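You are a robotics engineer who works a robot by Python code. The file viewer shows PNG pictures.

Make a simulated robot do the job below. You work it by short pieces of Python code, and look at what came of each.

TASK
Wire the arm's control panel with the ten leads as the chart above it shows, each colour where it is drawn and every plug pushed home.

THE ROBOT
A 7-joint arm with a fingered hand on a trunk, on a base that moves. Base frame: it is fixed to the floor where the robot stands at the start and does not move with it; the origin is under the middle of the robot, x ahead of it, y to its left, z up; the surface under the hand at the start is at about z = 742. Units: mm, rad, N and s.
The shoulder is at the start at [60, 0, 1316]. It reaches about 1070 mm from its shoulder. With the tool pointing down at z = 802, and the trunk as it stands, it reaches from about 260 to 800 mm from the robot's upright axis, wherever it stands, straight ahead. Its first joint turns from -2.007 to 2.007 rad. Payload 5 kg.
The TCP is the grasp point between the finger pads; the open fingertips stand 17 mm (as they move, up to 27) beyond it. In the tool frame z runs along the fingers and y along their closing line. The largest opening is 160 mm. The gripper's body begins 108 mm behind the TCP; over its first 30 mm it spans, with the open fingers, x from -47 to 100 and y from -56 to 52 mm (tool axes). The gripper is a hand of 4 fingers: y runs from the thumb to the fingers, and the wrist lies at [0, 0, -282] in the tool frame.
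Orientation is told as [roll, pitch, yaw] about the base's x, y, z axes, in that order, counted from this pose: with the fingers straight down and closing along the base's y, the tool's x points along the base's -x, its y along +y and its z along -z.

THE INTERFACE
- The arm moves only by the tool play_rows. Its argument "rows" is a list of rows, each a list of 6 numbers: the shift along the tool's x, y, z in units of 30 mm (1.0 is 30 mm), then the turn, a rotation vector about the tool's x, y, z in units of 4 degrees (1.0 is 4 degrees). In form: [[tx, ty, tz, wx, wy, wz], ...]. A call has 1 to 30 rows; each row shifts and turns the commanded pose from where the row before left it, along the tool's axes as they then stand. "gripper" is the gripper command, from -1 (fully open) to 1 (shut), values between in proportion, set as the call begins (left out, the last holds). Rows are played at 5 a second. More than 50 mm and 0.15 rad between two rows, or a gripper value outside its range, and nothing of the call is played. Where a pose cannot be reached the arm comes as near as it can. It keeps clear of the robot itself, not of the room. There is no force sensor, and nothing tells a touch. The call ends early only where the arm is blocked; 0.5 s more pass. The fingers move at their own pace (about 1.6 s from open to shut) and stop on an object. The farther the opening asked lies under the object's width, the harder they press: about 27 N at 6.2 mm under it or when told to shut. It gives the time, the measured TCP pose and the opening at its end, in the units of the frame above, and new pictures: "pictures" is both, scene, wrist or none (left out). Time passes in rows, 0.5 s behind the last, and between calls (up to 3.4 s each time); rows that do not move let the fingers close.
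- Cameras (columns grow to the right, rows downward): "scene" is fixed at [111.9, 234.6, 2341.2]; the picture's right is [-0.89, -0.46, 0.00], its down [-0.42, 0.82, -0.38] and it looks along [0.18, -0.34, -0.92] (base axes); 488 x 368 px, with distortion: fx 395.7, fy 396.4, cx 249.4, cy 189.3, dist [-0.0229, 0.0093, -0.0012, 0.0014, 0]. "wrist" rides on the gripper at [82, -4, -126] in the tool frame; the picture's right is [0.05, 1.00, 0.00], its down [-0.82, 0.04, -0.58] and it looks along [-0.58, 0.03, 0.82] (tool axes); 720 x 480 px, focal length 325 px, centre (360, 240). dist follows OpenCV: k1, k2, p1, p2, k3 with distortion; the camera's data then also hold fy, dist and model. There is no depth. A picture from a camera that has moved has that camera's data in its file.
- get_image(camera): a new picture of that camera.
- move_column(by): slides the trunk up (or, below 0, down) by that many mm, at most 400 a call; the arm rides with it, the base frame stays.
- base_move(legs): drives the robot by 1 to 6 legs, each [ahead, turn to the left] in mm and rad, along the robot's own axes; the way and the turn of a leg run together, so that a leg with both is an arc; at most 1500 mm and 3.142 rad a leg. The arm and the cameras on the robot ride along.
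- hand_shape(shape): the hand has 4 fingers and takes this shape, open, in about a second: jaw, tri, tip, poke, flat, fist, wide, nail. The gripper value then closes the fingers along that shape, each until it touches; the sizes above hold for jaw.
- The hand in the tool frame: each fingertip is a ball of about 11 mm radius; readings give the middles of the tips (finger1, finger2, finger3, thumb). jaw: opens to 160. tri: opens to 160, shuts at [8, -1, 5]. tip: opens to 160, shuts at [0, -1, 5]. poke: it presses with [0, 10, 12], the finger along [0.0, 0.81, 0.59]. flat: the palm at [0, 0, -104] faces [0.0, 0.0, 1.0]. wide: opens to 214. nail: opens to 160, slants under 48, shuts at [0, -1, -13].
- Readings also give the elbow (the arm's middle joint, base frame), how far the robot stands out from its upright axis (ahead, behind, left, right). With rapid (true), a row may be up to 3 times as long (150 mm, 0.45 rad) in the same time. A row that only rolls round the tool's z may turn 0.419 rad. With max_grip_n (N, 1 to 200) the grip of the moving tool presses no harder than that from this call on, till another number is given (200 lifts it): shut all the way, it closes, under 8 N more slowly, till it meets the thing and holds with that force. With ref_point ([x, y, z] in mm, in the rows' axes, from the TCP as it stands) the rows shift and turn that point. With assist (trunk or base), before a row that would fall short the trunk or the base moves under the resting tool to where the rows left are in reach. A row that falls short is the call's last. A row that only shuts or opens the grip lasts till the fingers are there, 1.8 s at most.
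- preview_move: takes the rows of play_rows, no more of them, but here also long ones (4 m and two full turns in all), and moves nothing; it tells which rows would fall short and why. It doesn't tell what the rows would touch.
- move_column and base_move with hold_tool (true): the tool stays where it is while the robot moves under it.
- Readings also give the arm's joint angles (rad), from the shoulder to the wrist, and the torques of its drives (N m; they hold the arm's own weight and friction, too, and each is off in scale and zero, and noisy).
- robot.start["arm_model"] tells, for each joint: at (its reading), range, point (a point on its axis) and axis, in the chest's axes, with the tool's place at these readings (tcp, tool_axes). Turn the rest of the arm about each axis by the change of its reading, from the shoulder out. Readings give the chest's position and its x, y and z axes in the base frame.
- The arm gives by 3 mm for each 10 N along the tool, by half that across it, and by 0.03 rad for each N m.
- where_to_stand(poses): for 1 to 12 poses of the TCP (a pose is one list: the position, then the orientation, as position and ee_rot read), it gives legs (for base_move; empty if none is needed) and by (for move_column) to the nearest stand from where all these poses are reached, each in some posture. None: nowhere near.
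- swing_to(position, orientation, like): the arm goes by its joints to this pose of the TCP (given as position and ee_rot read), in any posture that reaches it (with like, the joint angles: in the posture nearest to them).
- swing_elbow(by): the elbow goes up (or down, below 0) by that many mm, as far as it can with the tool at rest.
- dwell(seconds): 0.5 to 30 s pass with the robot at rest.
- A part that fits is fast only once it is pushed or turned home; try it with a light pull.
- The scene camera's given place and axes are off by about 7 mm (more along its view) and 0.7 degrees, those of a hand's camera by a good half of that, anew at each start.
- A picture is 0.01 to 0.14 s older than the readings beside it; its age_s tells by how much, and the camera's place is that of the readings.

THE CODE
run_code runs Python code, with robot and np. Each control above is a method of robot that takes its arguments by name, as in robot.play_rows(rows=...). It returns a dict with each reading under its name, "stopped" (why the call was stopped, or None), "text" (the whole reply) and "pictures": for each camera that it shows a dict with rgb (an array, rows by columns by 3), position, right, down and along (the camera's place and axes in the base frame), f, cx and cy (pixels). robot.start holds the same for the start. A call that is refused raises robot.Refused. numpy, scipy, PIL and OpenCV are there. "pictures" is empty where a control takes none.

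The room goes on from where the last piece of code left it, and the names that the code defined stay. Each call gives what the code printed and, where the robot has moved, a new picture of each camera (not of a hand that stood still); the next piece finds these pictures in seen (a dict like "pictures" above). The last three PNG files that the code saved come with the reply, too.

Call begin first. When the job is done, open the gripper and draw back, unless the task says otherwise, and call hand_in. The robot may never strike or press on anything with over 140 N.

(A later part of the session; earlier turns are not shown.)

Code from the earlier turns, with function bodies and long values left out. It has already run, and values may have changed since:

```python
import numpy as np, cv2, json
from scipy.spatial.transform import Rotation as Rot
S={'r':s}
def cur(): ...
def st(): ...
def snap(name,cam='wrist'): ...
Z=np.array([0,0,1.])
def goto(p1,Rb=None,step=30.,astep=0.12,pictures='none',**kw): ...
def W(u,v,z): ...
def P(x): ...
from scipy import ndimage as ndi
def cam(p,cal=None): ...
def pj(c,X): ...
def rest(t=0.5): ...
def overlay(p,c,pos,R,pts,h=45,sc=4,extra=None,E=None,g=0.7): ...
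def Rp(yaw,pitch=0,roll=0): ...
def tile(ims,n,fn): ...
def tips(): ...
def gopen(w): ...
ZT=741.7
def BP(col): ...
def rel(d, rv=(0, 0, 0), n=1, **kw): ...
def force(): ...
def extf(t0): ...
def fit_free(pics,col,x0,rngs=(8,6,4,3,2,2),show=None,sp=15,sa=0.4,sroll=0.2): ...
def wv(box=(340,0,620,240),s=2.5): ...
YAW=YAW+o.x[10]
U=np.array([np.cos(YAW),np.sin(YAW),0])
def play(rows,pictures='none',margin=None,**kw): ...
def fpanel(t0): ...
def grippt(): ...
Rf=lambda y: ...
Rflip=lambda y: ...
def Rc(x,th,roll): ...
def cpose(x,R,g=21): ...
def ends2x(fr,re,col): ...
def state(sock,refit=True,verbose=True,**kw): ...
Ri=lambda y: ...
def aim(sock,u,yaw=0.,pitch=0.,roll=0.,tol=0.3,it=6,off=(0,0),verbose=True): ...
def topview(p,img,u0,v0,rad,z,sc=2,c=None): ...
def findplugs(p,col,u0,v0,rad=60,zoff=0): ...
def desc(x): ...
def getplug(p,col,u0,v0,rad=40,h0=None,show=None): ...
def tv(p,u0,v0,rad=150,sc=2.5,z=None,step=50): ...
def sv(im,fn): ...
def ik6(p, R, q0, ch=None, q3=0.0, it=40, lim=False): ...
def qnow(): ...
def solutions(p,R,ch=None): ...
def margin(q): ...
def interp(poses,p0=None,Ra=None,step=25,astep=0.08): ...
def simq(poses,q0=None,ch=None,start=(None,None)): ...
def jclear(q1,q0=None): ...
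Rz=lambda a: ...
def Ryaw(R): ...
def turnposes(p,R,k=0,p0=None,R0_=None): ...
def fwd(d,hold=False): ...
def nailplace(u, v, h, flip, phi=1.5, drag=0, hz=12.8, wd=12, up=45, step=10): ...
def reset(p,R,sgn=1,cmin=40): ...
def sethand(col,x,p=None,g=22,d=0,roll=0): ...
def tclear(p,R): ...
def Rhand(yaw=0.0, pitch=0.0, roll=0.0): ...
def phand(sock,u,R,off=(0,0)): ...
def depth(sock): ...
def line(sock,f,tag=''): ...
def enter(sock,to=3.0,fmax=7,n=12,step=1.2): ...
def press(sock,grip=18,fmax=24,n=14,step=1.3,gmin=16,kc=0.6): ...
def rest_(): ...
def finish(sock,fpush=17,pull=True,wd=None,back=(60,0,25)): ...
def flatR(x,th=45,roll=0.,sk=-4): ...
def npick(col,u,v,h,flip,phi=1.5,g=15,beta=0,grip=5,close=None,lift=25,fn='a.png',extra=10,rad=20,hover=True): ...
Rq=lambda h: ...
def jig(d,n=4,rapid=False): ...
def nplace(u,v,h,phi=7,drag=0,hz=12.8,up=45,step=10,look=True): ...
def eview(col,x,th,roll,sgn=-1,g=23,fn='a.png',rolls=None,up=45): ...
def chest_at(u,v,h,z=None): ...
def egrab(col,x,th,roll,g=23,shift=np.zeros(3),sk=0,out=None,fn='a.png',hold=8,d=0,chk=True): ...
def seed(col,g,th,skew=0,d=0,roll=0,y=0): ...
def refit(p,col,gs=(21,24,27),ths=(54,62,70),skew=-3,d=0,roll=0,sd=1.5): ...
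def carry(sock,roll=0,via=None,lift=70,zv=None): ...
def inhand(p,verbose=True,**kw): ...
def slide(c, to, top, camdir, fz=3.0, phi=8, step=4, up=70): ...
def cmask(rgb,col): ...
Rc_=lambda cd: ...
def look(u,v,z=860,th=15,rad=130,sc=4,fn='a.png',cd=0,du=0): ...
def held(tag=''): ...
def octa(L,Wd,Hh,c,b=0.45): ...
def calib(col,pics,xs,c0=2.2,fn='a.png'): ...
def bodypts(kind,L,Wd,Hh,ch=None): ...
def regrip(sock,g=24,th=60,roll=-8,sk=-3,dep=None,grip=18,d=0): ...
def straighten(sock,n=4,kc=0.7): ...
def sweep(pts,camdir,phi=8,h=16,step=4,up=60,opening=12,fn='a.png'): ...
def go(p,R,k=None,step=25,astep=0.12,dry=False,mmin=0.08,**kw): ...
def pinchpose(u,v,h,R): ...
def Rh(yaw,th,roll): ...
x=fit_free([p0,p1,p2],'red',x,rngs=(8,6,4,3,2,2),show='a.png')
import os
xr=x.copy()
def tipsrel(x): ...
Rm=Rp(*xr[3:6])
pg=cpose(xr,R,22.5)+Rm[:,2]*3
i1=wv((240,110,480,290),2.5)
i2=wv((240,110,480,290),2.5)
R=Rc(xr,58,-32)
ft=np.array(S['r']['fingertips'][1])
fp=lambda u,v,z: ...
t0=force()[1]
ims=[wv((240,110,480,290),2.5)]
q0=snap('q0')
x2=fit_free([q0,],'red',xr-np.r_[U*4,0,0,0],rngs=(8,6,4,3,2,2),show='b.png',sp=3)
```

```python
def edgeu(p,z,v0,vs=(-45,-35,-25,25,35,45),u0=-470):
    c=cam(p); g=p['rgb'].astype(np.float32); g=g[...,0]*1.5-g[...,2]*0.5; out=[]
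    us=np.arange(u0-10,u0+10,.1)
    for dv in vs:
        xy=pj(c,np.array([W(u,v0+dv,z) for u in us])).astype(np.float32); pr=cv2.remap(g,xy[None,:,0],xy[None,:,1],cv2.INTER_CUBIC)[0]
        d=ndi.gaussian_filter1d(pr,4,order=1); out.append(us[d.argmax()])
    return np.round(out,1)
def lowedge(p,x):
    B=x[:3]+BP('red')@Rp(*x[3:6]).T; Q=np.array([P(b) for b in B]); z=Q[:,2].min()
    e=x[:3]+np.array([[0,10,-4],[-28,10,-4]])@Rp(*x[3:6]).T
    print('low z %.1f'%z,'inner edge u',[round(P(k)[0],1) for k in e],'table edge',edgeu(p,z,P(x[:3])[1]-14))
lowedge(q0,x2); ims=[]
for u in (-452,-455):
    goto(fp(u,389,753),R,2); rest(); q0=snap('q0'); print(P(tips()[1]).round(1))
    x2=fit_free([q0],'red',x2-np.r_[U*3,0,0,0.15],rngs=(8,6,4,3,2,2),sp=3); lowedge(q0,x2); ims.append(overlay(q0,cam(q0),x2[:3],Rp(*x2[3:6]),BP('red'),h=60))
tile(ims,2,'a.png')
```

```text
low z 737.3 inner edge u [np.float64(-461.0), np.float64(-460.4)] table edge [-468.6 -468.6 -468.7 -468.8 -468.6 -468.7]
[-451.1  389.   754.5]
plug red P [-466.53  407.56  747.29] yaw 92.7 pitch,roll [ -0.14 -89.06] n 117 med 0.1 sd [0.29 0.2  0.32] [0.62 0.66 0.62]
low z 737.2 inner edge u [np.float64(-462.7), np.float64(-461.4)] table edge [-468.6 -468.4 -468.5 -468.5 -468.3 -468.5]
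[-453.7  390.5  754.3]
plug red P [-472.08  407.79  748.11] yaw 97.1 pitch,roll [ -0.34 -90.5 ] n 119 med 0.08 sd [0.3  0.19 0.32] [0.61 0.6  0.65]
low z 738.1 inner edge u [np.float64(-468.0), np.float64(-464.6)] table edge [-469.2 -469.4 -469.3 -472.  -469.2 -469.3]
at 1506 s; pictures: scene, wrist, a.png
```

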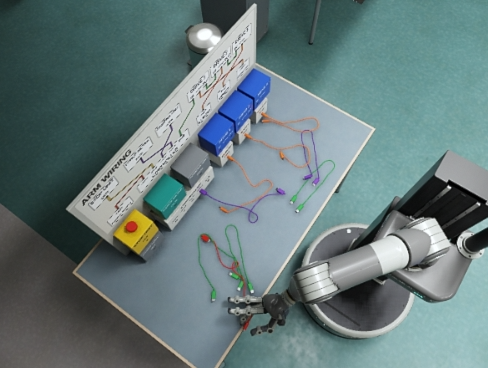

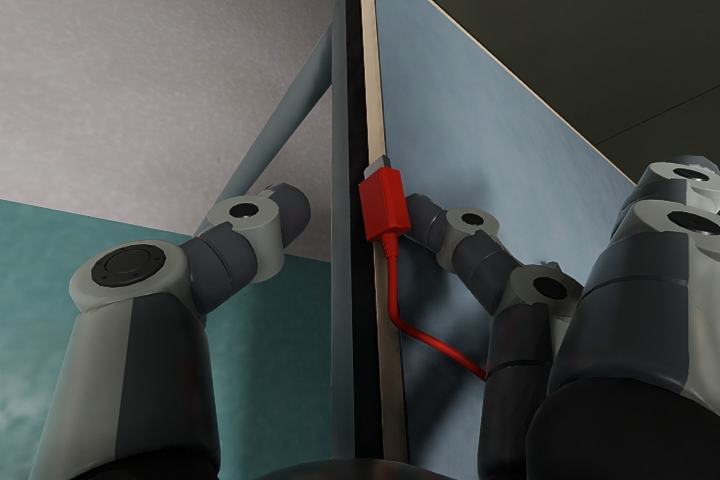

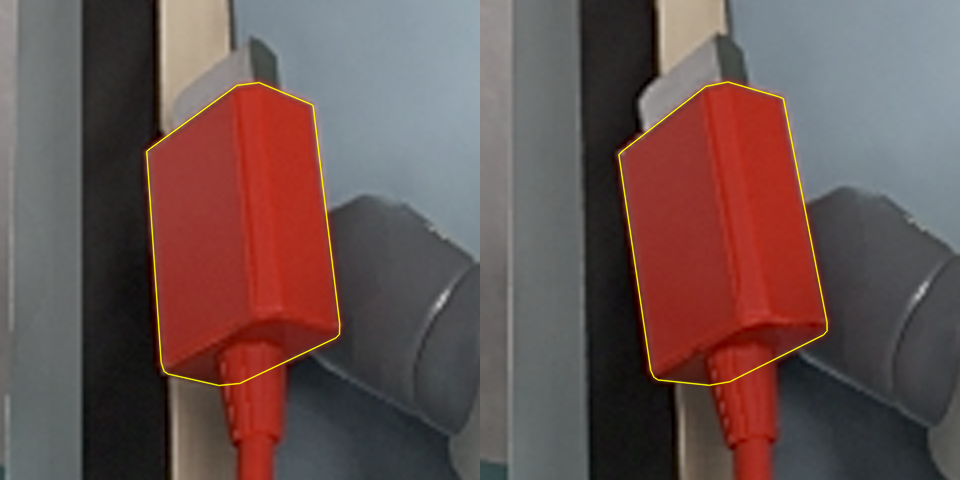

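```python
ims=[]
for u,v in ((-456.5,386),(-444,386)):
    goto(fp(u,v,753),R,2); rest(); q0=snap('q0'); print(P(tips()[1]).round(1))
    x2=fit_free([q0],'red',x2-(np.r_[U*2,0,0,0] if u<-450 else np.r_[-U*3,0,0,-.3]),rngs=(8,6,4,3,2,2),sp=3); lowedge(q0,x2); ims.append(overlay(q0,cam(q0),x2[:3],Rp(*x2[3:6]),BP('red'),h=60))
tile(ims,2,'a.png')
```

```text
[-455.1  387.3  753.1]
plug red P [-472.99  404.48  748.04] yaw 97.6 pitch,roll [ -0.4  -89.13] n 121 med 0.08 sd [0.28 0.19 0.29] [0.57 0.55 0.69]
low z 738.0 inner edge u [np.float64(-469.2), np.float64(-465.5)] table edge [-467.5 -467.4 -467.4 -473.2 -467.2 -467.4]
[-444.7  386.   754.2]
plug red P [-469.82  405.06  748.52] yaw 97.3 pitch,roll [  1.98 -71.61] n 125 med 0.19 sd [0.3  0.2  0.32] [0.78 0.84 1.15]
low z 736.8 inner edge u [np.float64(-469.2), np.float64(-465.7)] table edge [-468.5 -468.4 -468.5 -471.1 -468.6 -468.4]
at 1509 s; pictures: scene, wrist, a.png
```

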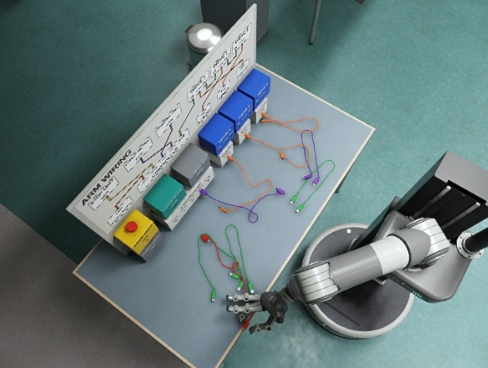

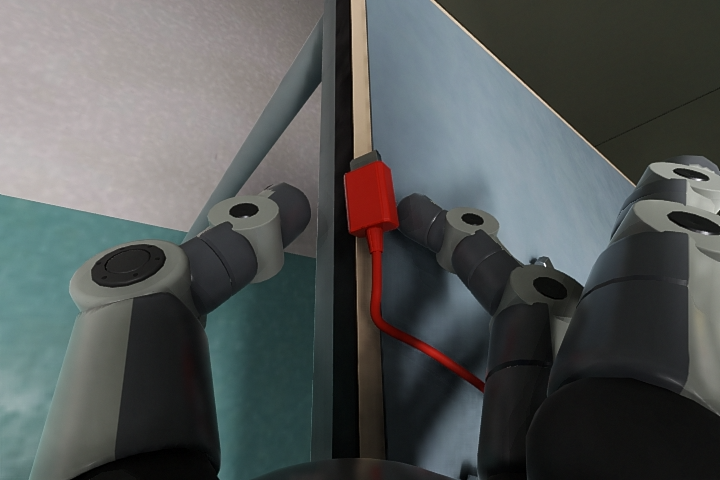

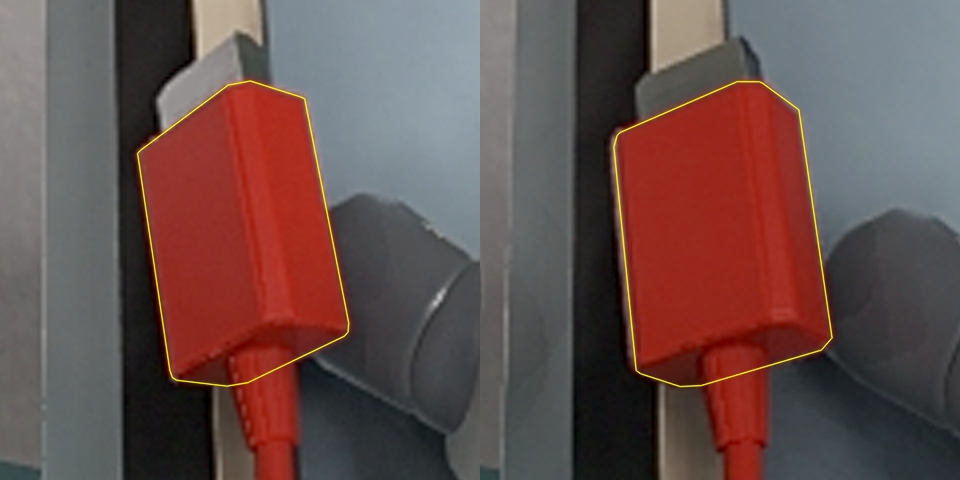

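```python
xr=x2.copy(); xr[4]=0; xr[5]=np.radians(-73)
rel(Z*24,n=3); R=Rc(xr,58,-73); Rm=Rp(*xr[3:6]); pg=cpose(xr,R,22.5)+Rm[:,2]*4.5
play([[0]*6],gripper=gopen(30),max_grip_n=3)
goto(cur()[0]-U*22,cur()[1]); goto(pg-U*22,R,8); rest(); t0=force()[1]; q1=snap('q1')
goto(pg-U*5,R,4); rest(); q0=snap('q0'); print(extf(t0).round(1))
x3=fit_free([q0],'red',xr,rngs=(8,6,4,3,2,2),sp=3,show='a.png'); lowedge(q0,x3); print(tipsrel(x3)); st()
```

```text
[-0.9 -0.2  0.5]
plug red P [-468.38  406.68  749.23] yaw 101.5 pitch,roll [  2.26 -72.76] n 113 med 0.4 sd [0.87 0.27 0.21] [4.4  1.12 1.23]
low z 737.4 inner edge u [np.float64(-467.6), np.float64(-462.0)] table edge [-466.6 -466.5 -466.5 -466.6 -466.5 -467.3]
(array([[-21.4, -21.5,  12.7],
       [-19.8,  32.7,  11.7]]), [array([-469.5,  383.7,  772.7]), array([-485.1,  384.2,  720.7])])
pos [163.0, 158.0, 748.2] rot [1.471, 0.249, -0.584] open 29.6 q [0.6, 1.461, -0.087, 2.011, 0.634, -2.283, 1.103] t 1516.2
at 1516 s; pictures: scene, wrist, a.png
```

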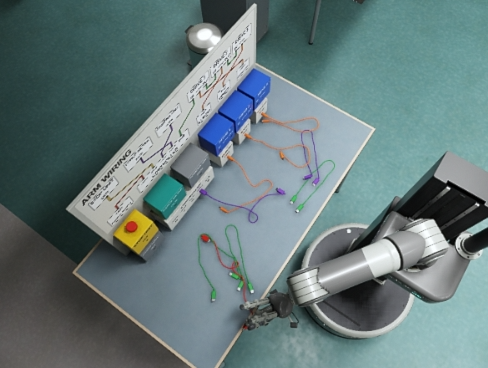

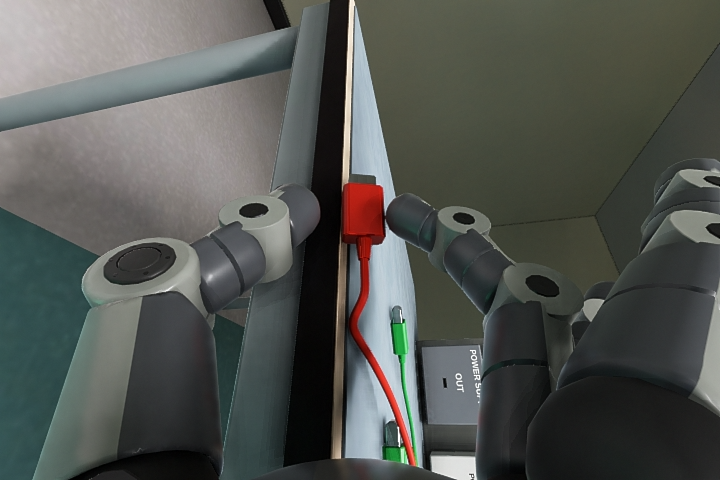

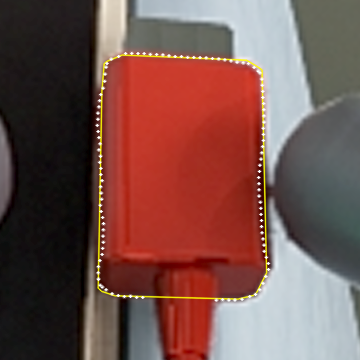

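```python
rel(-Rm[:,1]*5-Rm[:,2]*3,n=3); rest(); q0=snap('q0')
x3=fit_free([q0],'red',np.r_[x3[:3],xr[3:]],rngs=(4,3,2,2,2,2,2),sp=3,sa=0.05,show='a.png'); lowedge(q0,x3); print(tipsrel(x3),extf(t0).round(1))
```

```text
plug red P [-468.14  405.76  748.51] yaw 96.9 pitch,roll [  1.02 -71.27] n 115 med 0.21 sd [0.39 0.31 0.12] [2.06 0.53 0.92]
low z 737.3 inner edge u [np.float64(-467.6), np.float64(-464.2)] table edge [-468.4 -468.4 -468.  -467.8 -468.4 -468.1]
(array([[-21.3, -26.8,  10.7],
       [-20.8,  27.4,   8.6]]), [array([-467.1,  383.9,  777. ]), array([-482.5,  383.5,  724.9])]) [-1.5 -0.2  0.5]
at 1518 s; pictures: scene, wrist, a.png
```

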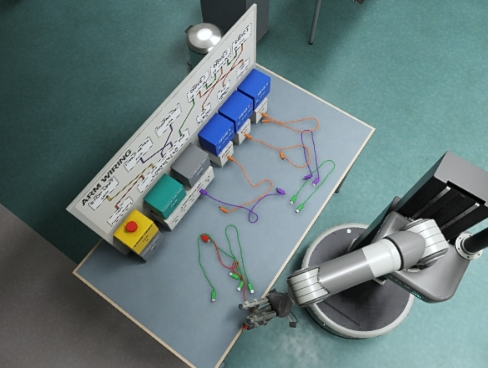

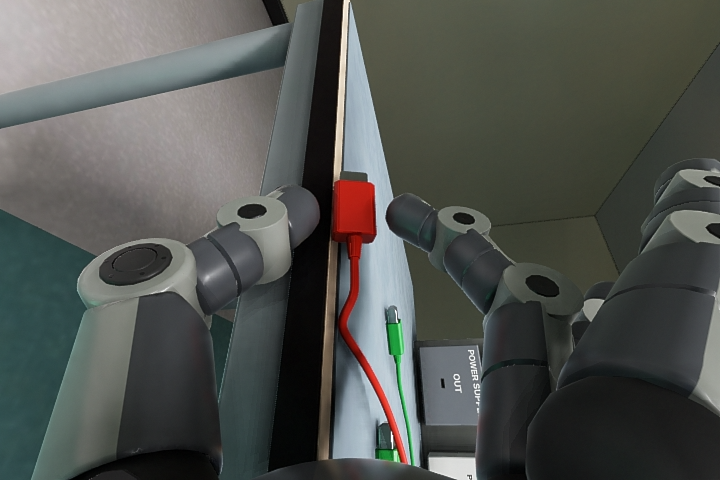

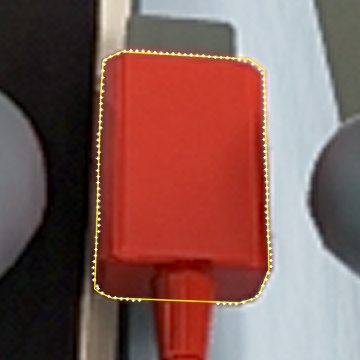

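```python
def rotabout(pt,axis,a,d=np.zeros(3),n=2,**kw):
    p,R=cur(); dR=Rot.from_rotvec(np.array(axis)*np.radians(a)).as_matrix(); return goto(pt+dR@(p-pt)+d,dR@R,max(1,(np.linalg.norm(d)+.1)/n),0.05,**kw)
rotabout(tips()[3],Rm[:,0],5,-Rm[:,0]*1.5); play([[0]*6],gripper=gopen(25),max_grip_n=3); rest(); t0=force()[1]
for i in range(4):
    rel(U*1.2); f=fpanel(t0); q0=snap('q0'); x3=fit_free([q0],'red',np.r_[x3[:3],xr[3:]],rngs=(4,3,2,2,2),sp=3,sa=0.05); print(tipsrel(x3),f,S['r']['fingertips'][3])
    if f[0]<-1.8 or tipsrel(x3)[0][1,2]<4.5: break
sv(overlay(q0,cam(q0),x3[:3],Rp(*x3[3:6]),BP('red'),h=70),'a.png')
```

```text
plug red P [-458.71  408.12  748.78] yaw 90.3 pitch,roll [  1.49 -72.24] n 109 med 0.16 sd [0.36 0.29 0.15] [1.2  0.51 0.94]
(array([[-24.3, -22.7,  11.6],
       [-26.4,  26.7,  15.1]]), [array([-462.7,  383.2,  773.3]), array([-481.1,  382.1,  727.3])]) [-1.2  1.7 -0.4] [0.7, -26.0, 4.5]
plug red P [-457.26  409.13  748.47] yaw 92.1 pitch,roll [  2.   -72.69] n 110 med 0.13 sd [0.34 0.27 0.15] [1.32 0.52 0.99]
(array([[-24.6, -23.8,  13.5],
       [-26.5,  25.6,  17.4]]), [array([-462.1,  383.5,  774.3]), array([-480.6,  382.4,  728.3])]) [-2.7  0.7  0.9] [0.7, -26.0, 4.5]
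at 1522 s; pictures: scene, wrist, a.png
```

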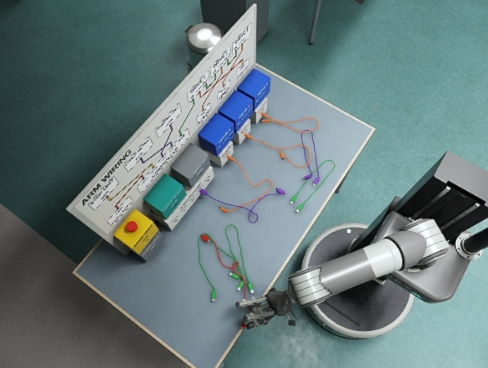

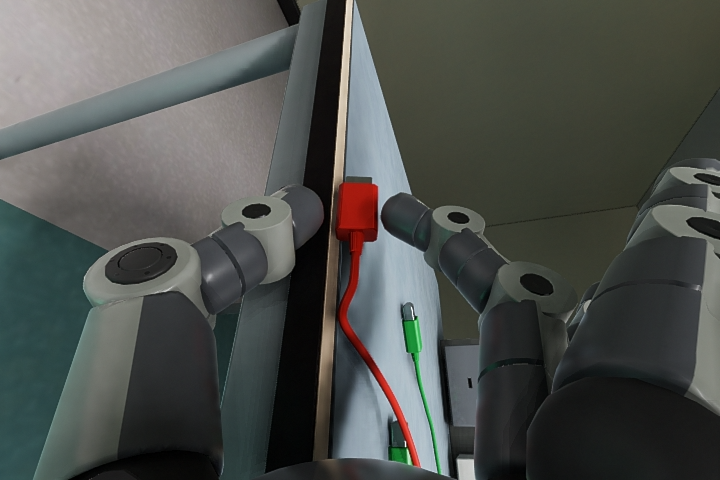

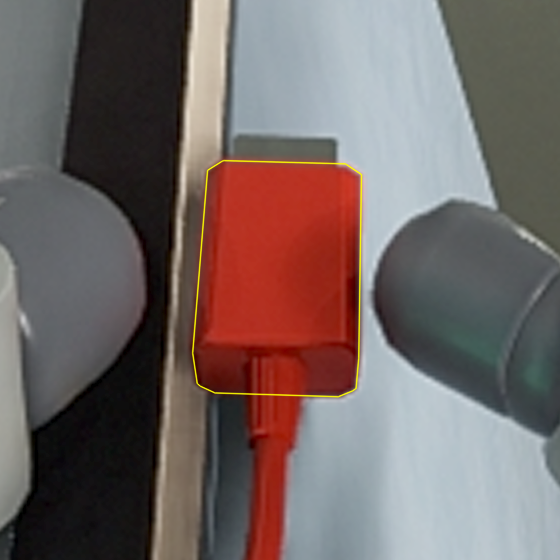

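```python
play([[0]*6],gripper=gopen(40)); rel(-U*25,n=3); rel(Z*60,n=3)
R=Rh(90,40,-5); goto(W(-330,270,ZT+110),R,20); play([[0]*6]*2,gripper=-1); rest(); p=snap('t0')
sv(tv(p,-300,260,170,3.5,step=20),'a.png')
```

```text
at 1530 s; pictures: scene, wrist, a.png
```

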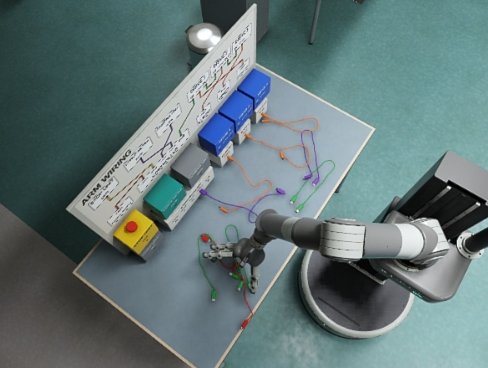

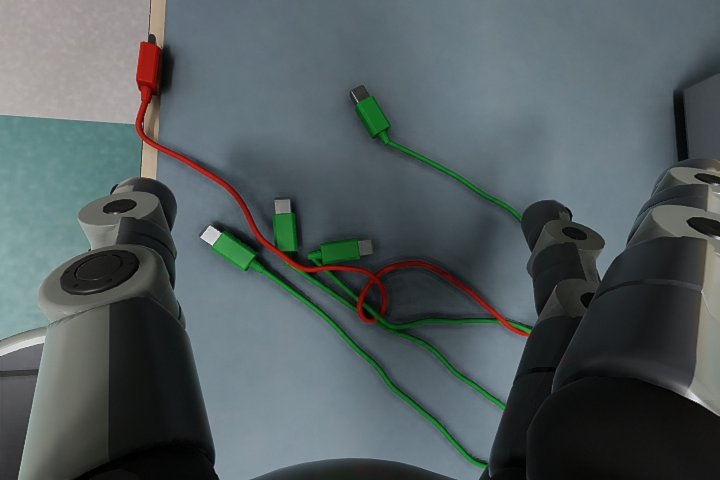

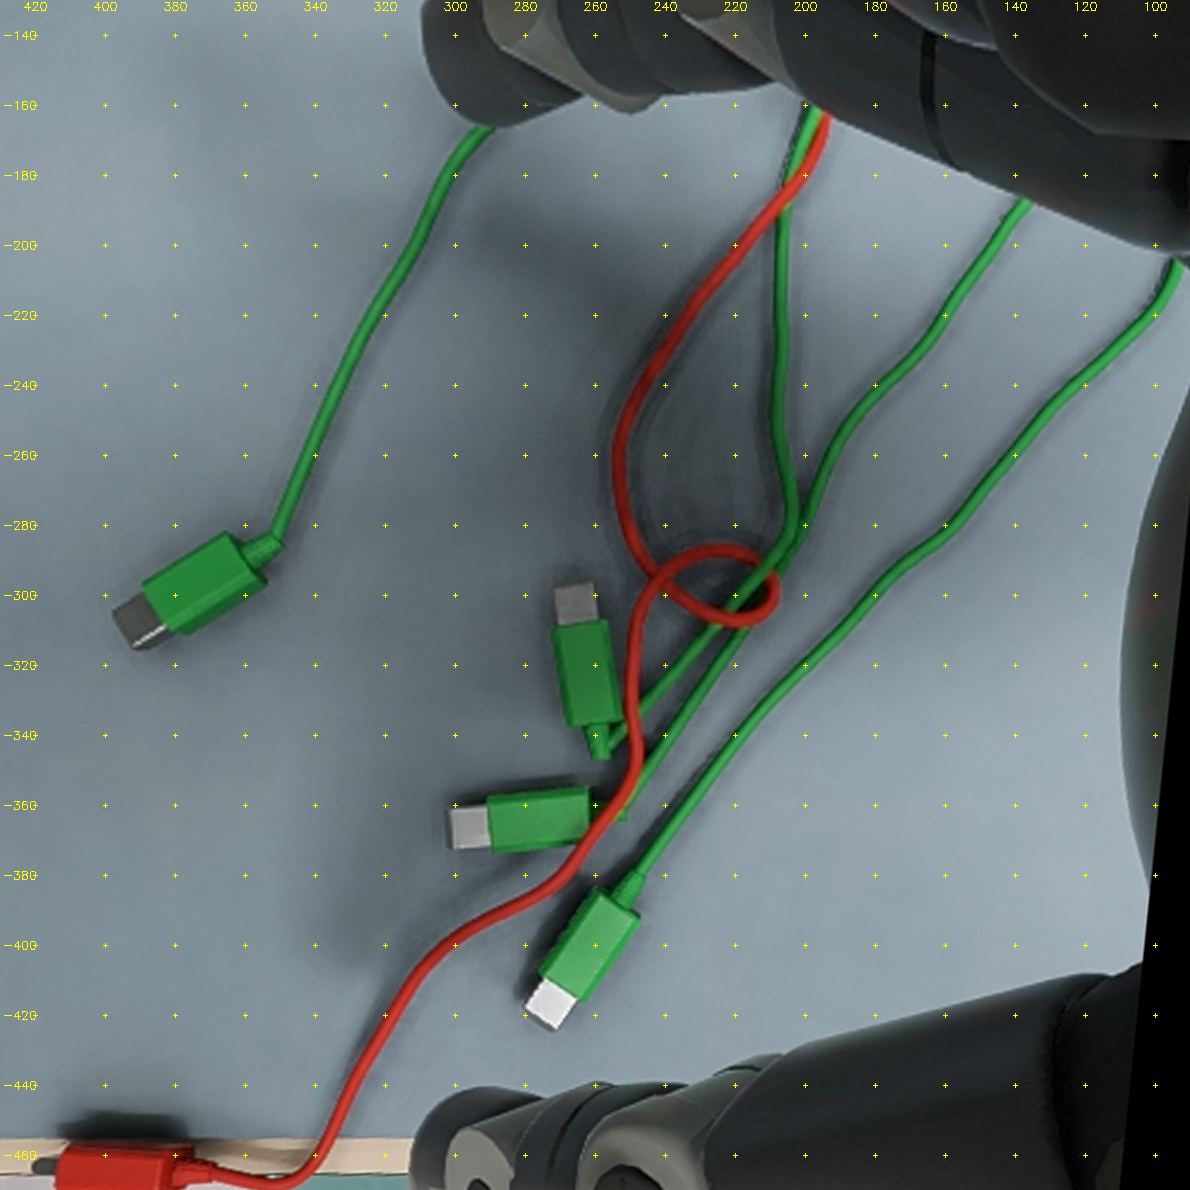

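```python
goto(W(-330,200,980),cur()[1],25); fwd(140,hold=True)
for cd in (0,90,-90,180):
    R=Rc_(cd); s=solutions(W(-150,200,800),R); print(cd,[(q.round(2),round(margin(q),2)) for q in s])
```

```text
base [-793.58  -26.12] 89.8 None []
0 [(array([ 1.31,  1.04,  0.  ,  1.28, -0.3 ,  0.96,  1.61]), np.float64(0.65)), (array([ 1.31,  1.04,  0.  ,  1.28, -2.93, -0.96, -1.02]), np.float64(-0.07))]
90 [(array([ 1.32,  1.02,  0.  ,  1.34, -0.24,  0.87,  0.03]), np.float64(0.64)), (array([ 1.32,  1.02,  0.  ,  1.34, -2.93, -0.87, -2.65]), np.float64(-0.06))]
-90 [(array([ 1.33,  1.06,  0.  ,  1.25, -2.86, -1.01,  0.51]), np.float64(0.0)), (array([ 1.33,  1.06,  0.  ,  1.25, -0.26,  1.01,  3.11]), np.float64(-0.11))]
180 [(array([ 1.34,  1.03,  0.  ,  1.31, -0.2 ,  0.92, -1.61]), np.float64(0.62)), (array([ 1.34,  1.03,  0.  ,  1.31, -2.85, -0.92,  2.02]), np.float64(0.01))]
at 1534 s; pictures: scene, wrist
```

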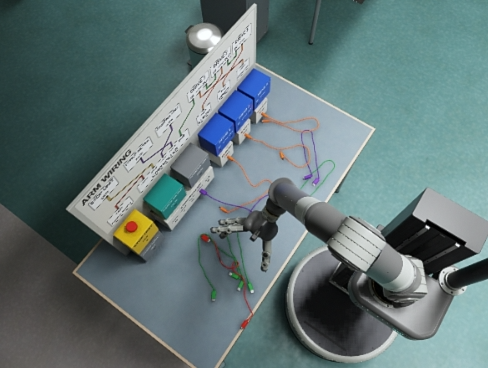

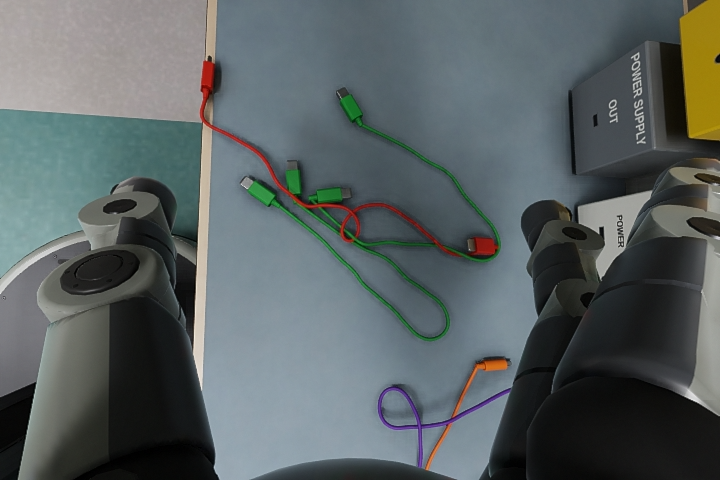

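```python
reset(W(-300,200,980),Rc_(0),1); p=look(-140,200,z=830,rad=70,sc=7,th=10)
```

```text
to [ 1.23  0.45  0.    1.85 -0.31  1.    1.67] clear (np.float64(92.0), array([-329.,  117.,  974.]), array([-129.,  202., 1005.]))
pos [317.6, -43.1, 980.1] rot [0.036, 0.004, 3.011] open 159.9 q [1.18, 0.454, -0.066, 1.85, -0.271, 0.988, 1.644] t 1539.0
at 1542 s; pictures: scene, wrist, a.png
```

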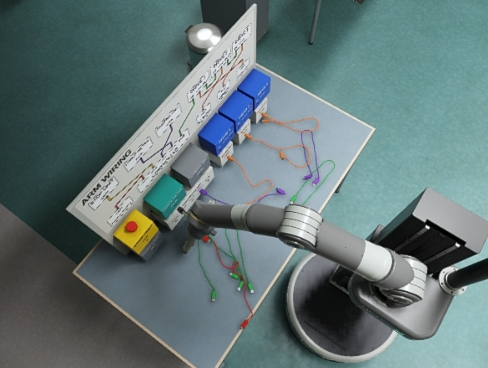

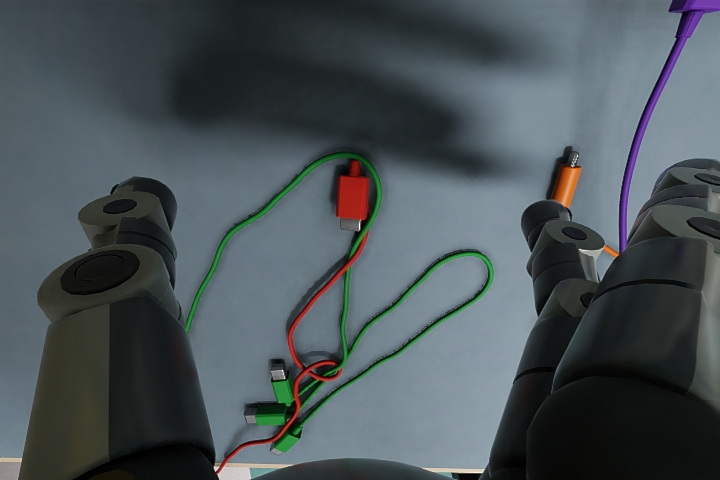

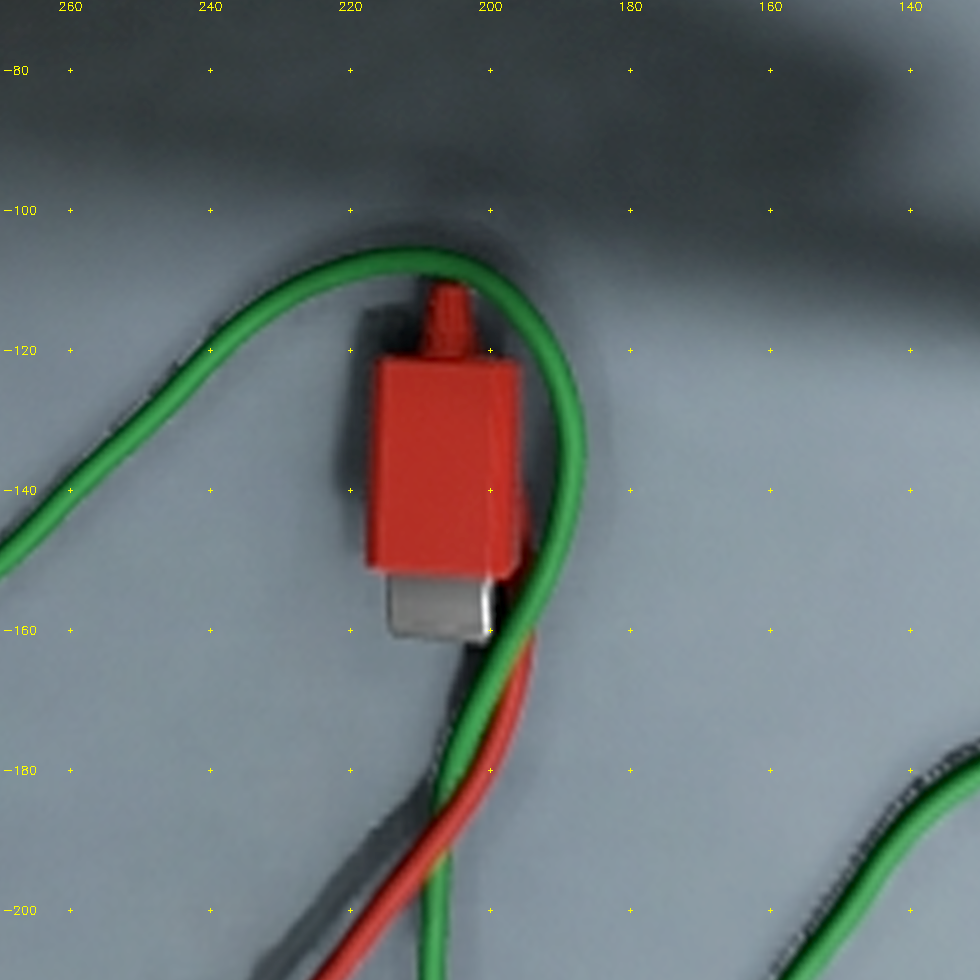

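```python
goto(cur()[0]+Z*50,cur()[1]); x=npick('green',-305,385,120,True,grip=5,close=0,lift=25); held()
```

```text
plug green P [-307.5   382.98  747.7 ] yaw 121.5 pitch,roll [ 0.01 -0.  ] bias 0.52 n 70 med 0.14
plug green P [-306.27  382.25  747.7 ] yaw 121.5 pitch,roll [ 0.02 -0.01] bias 0.4 n 83 med 0.16
down False [16.5 10.2 16.3 11.8] [-0.7 -0.3  3.3]
held 11.3 [[30.4, 100.6, 1.9], [-0.2, 15.5, -12.5], [-29.8, 111.0, -3.0], [0.2, -21.4, -14.2]]
 opening 11.3 z 764
at 1561 s; pictures: scene, wrist, a.png
```

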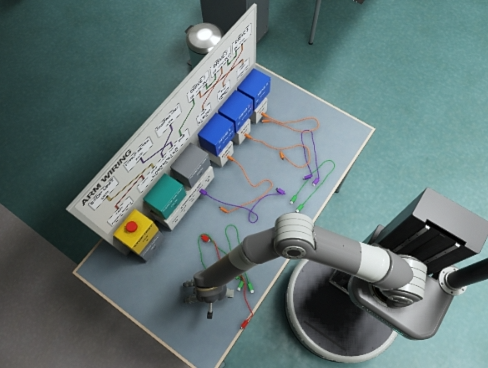

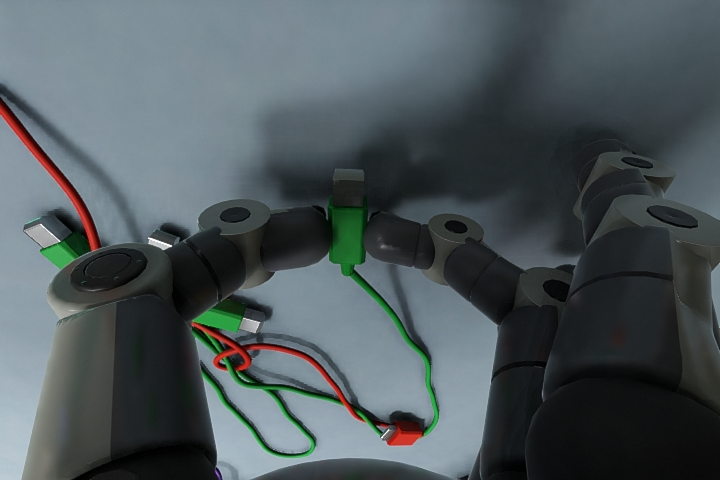

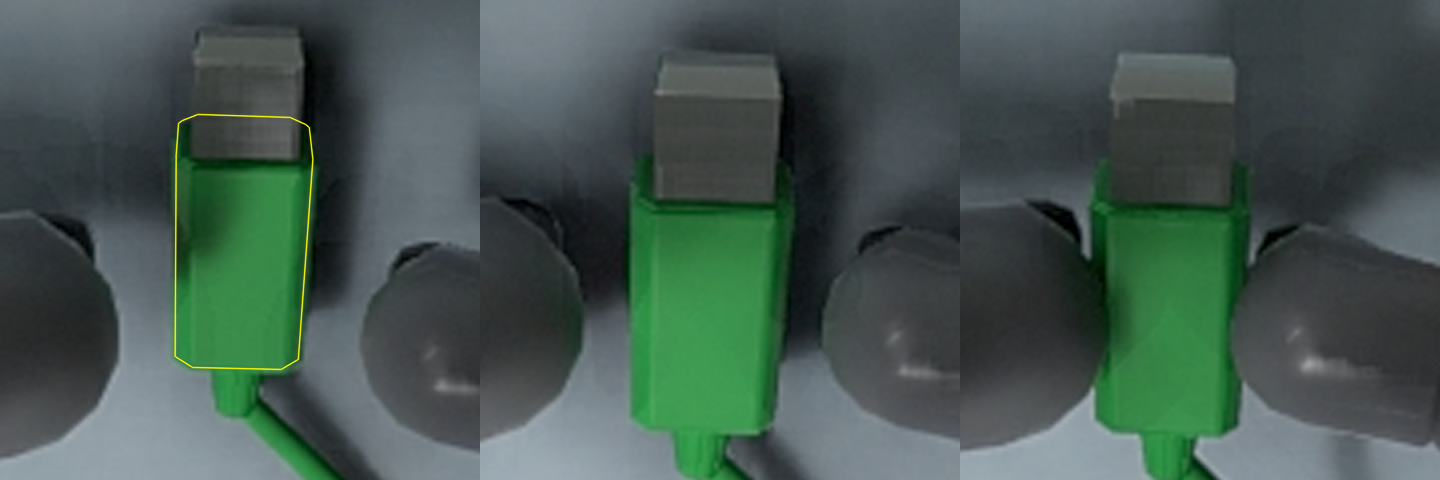

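```python
R=cur()[1]; goto(W(-230,350,ZT+170),R,14); i1=wv((160,160,560,480),2); held()
goto(W(-220,370,ZT+230),R,14); i2=wv((160,160,560,480),2); held(); tile([i1,i2],2,'a.png')
```

```text
opening 11.3 z 912
 opening 11.3 z 972
at 1565 s; pictures: scene, wrist, a.png
```

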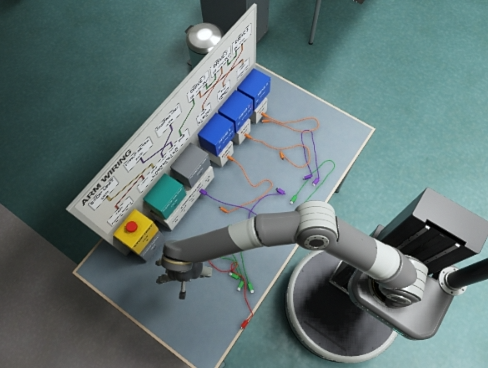

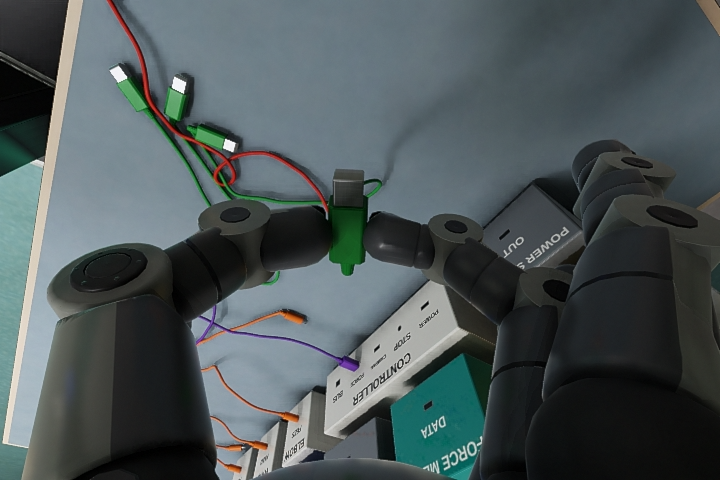

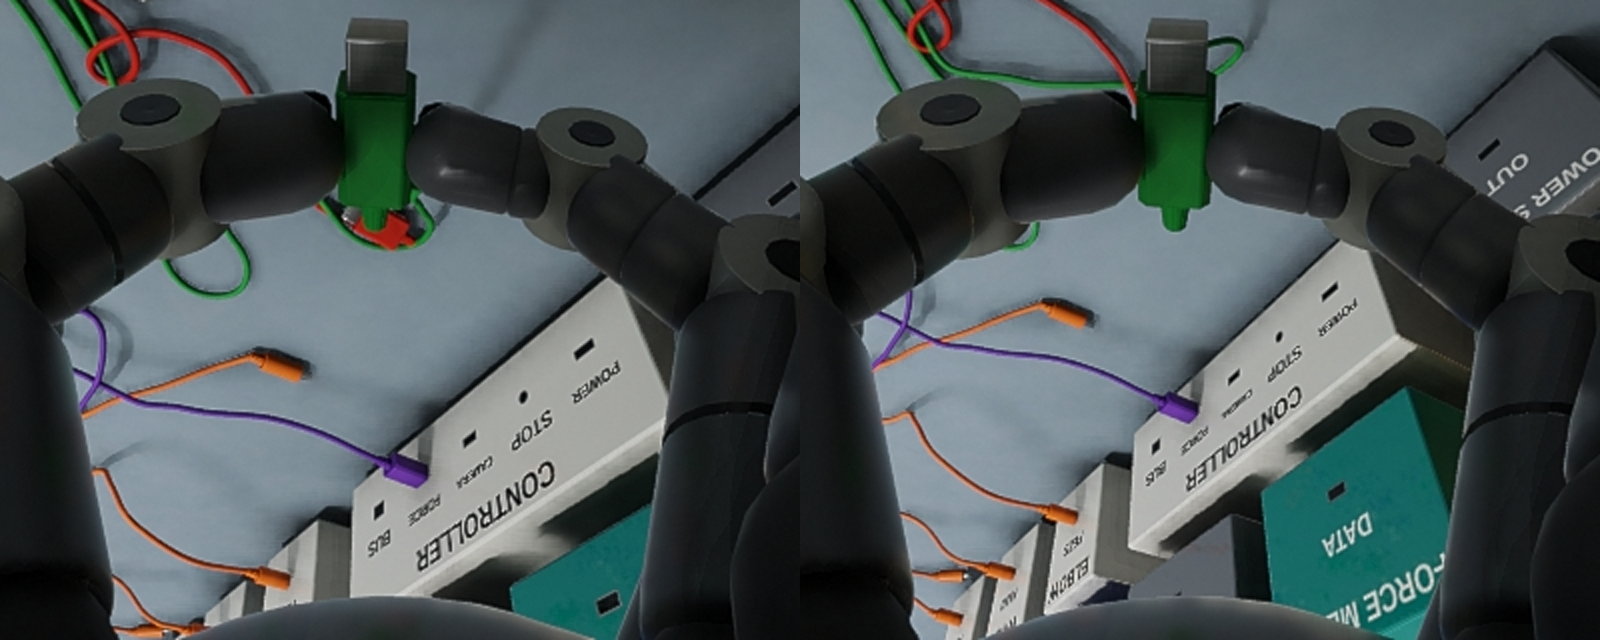

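```python
goto(W(-250,450,ZT+150),R,14); held(); i1=wv((160,160,560,480),2)
x=nplace(-255,520,110,phi=1.5,drag=10,up=60); sv(i1,'a.png')
```

```text
opening 10.4 z 890
tips [ 6.8 15.6 10.7 16.6] [-2.1 -8.2 13.5]
plug green P [-256.75  535.14  747.7 ] yaw 90.0 pitch,roll [ 0.01 -0.  ] bias 0.13 n 71 med 0.11
at 1578 s; pictures: scene, wrist, b.png, a.png
```

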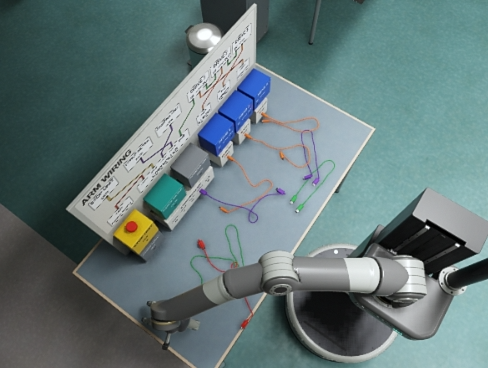

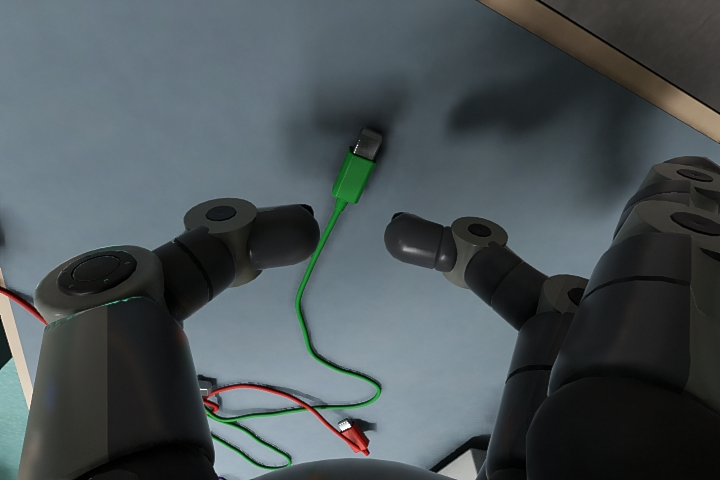

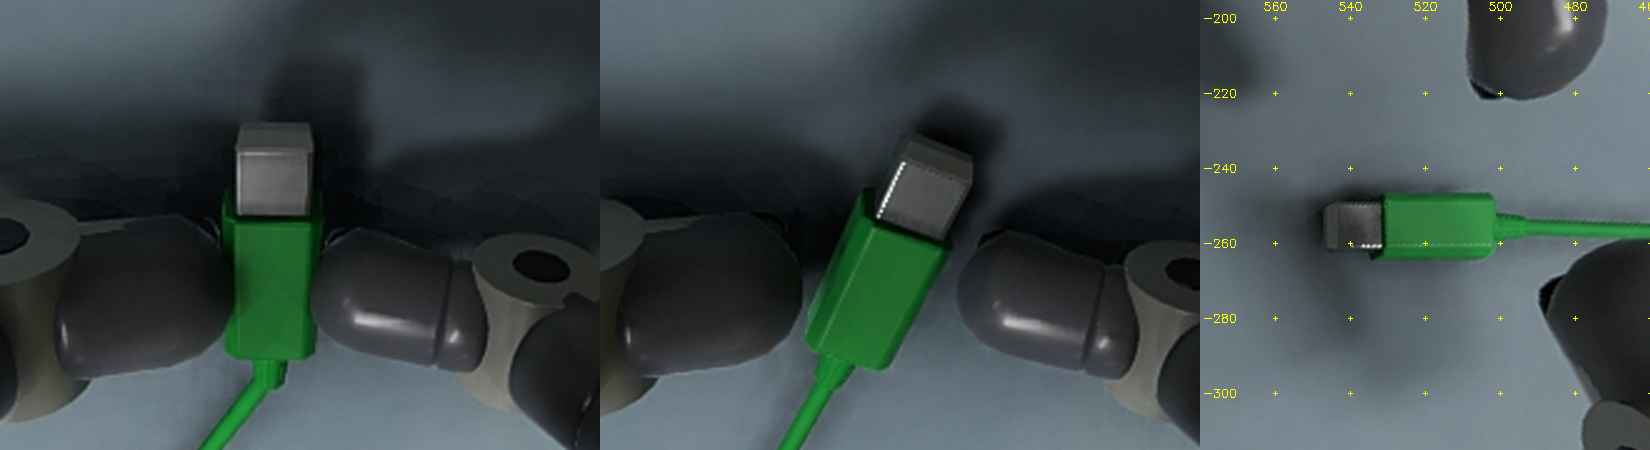

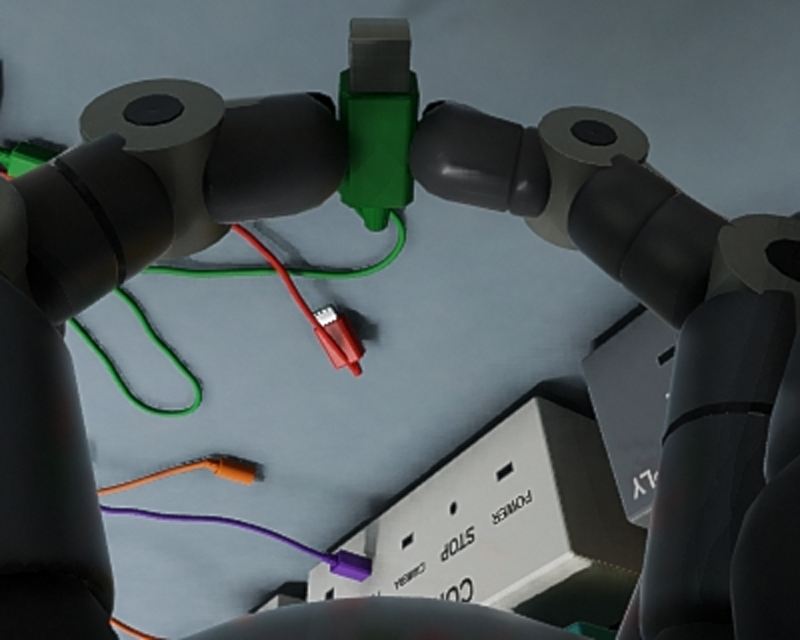

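```python
goto(cur()[0]+Z*40,cur()[1]); p=look(-150,200,z=825,rad=70,sc=7,th=10)
```

```text
at 1583 s; pictures: scene, wrist, a.png
```

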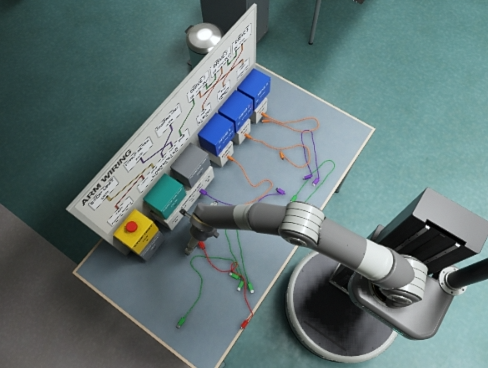

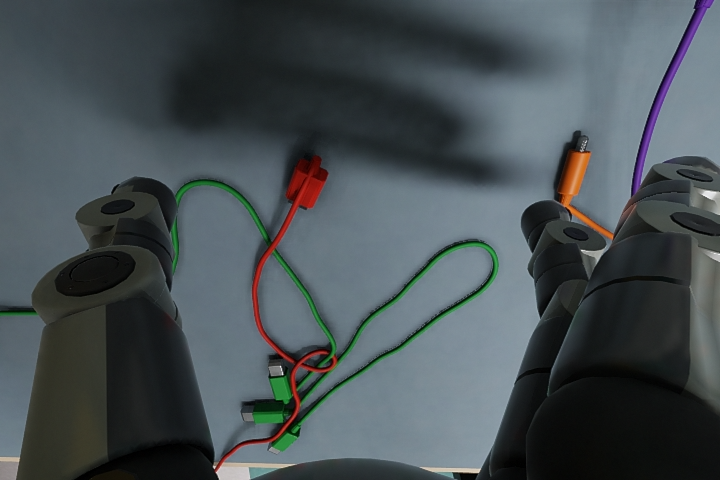

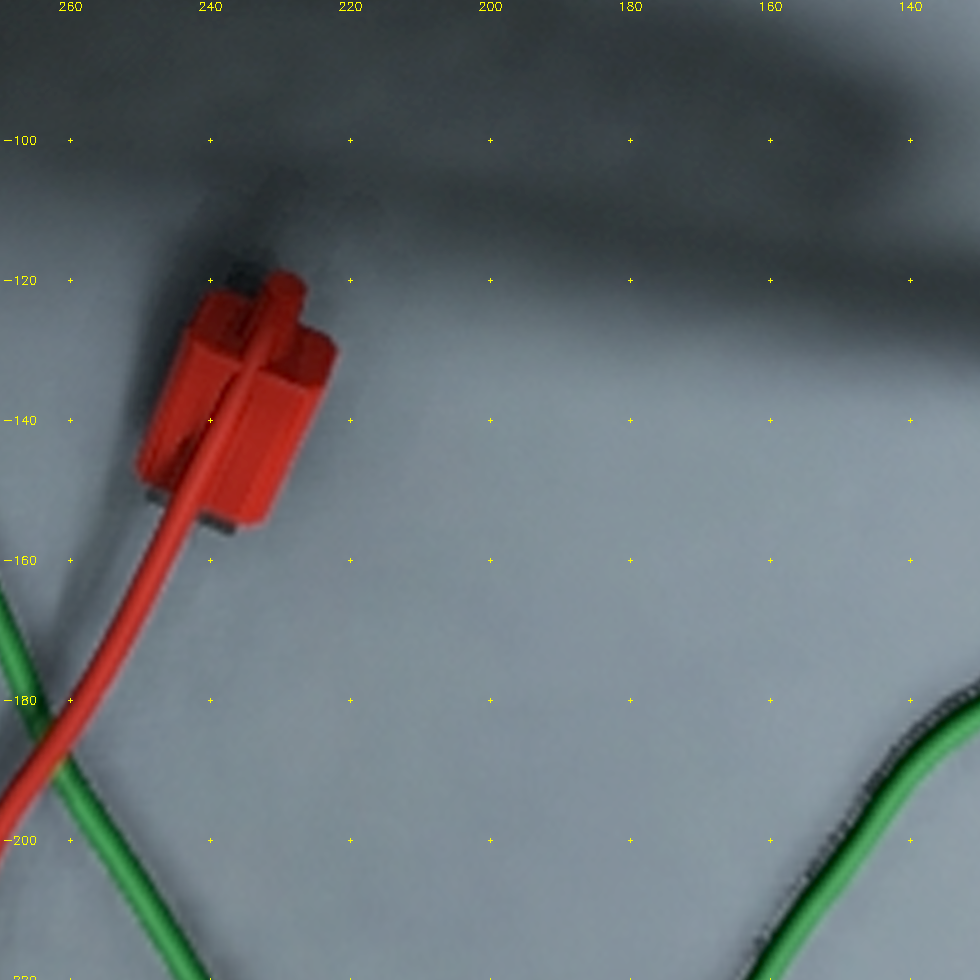

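```python
pa=p; R=Rc_(60); goto(cur()[0]+Z*10,cur()[1]); go(W(-135,215,815),R); rest(); pb=snap('pb')
x=np.array([*W(-150,240,ZT+9),YAW+np.radians(157),np.radians(-30),0])
x=fit_free([pa,pb],'red',x,rngs=(10,8,6,4,3,2,2),show='a.png',sroll=0.4)
Rm=Rp(*x[3:6]); print('joint',P(x[:3]-40*Rm[:,0])-[0,0,ZT],'nose',P(x[:3]+9*Rm[:,0])-[0,0,ZT])
```

```text
Traceback (most recent call last):
  File "code172", line 5, in go
    try: return _go(p,R,k,step,astep,dry,mmin,**kw)
                ~~~^^^^^^^^^^^^^^^^^^^^^^^^^^^^^^^^
  File "code105", line 19, in go
    ps,d,s=ok[0]; r=path(ps,step=step,astep=astep,**kw)
                    ~~~~^^^^^^^^^^^^^^^^^^^^^^^^^^^^^^^
  File "code69", line 28, in path
    r=play(rows,**kw)
  File "code69", line 17, in play
    if c<margin and c<c0-1.0: raise RuntimeError('clearance %.1f at row %d sphere %s obstacle %s'%(c,k,SPH[i],OBS[j]))
                              ^^^^^^^^^^^^^^^^^^^^^^^^^^^^^^^^^^^^^^^^^^^^^^^^^^^^^^^^^^^^^^^^^^^^^^^^^^^^^^^^^^^^^^^^
RuntimeError: clearance 7.9 at row 8 sphere [ 30. 122. -12.  12.] obstacle ((0, 89), (-38, 258), (754, 852))
at 1584 s; pictures: scene, wrist
```

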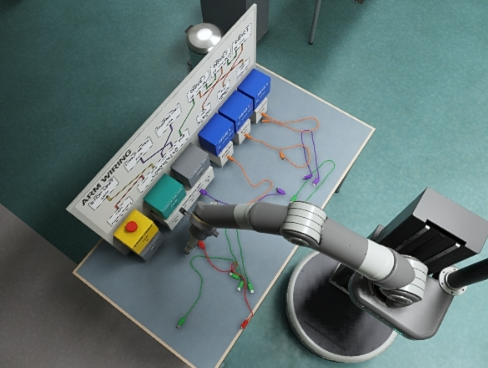

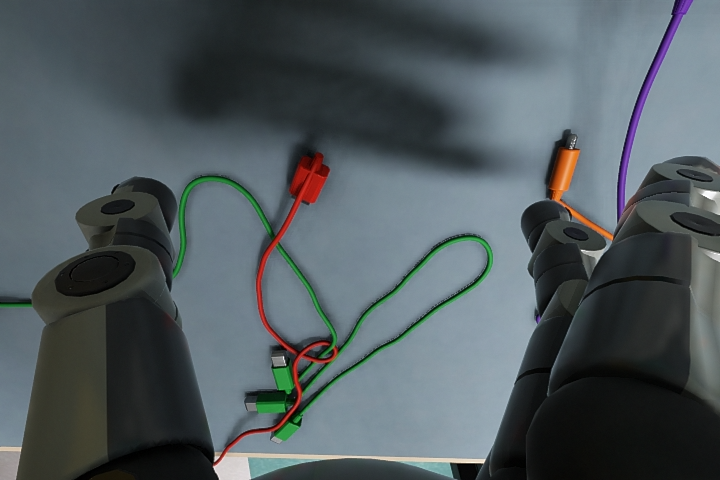

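```python
R=Rc_(-55); go(W(-150,250,815),R); rest(); pb=snap('pb')
x=np.array([*W(-150,240,ZT+9),YAW+np.radians(157),np.radians(-30),0])
x=fit_free([pa,pb],'red',x,rngs=(10,8,6,4,3,2,2),show='a.png',sroll=0.4)
Rm=Rp(*x[3:6]); print('joint',P(x[:3]-40*Rm[:,0])-[0,0,ZT],'nose',P(x[:3]+9*Rm[:,0])-[0,0,ZT])
```

```text
plug red P [-149.5   241.17  742.58] yaw 156.2 pitch,roll [-25.52  -2.71] n 167 med 0.25 sd [0.18 0.14 0.42] [0.29 1.15 0.75]
joint [-116.48  226.6    18.11] nose [-156.93  244.45   -3.  ]
at 1587 s; pictures: scene, wrist, a.png
```

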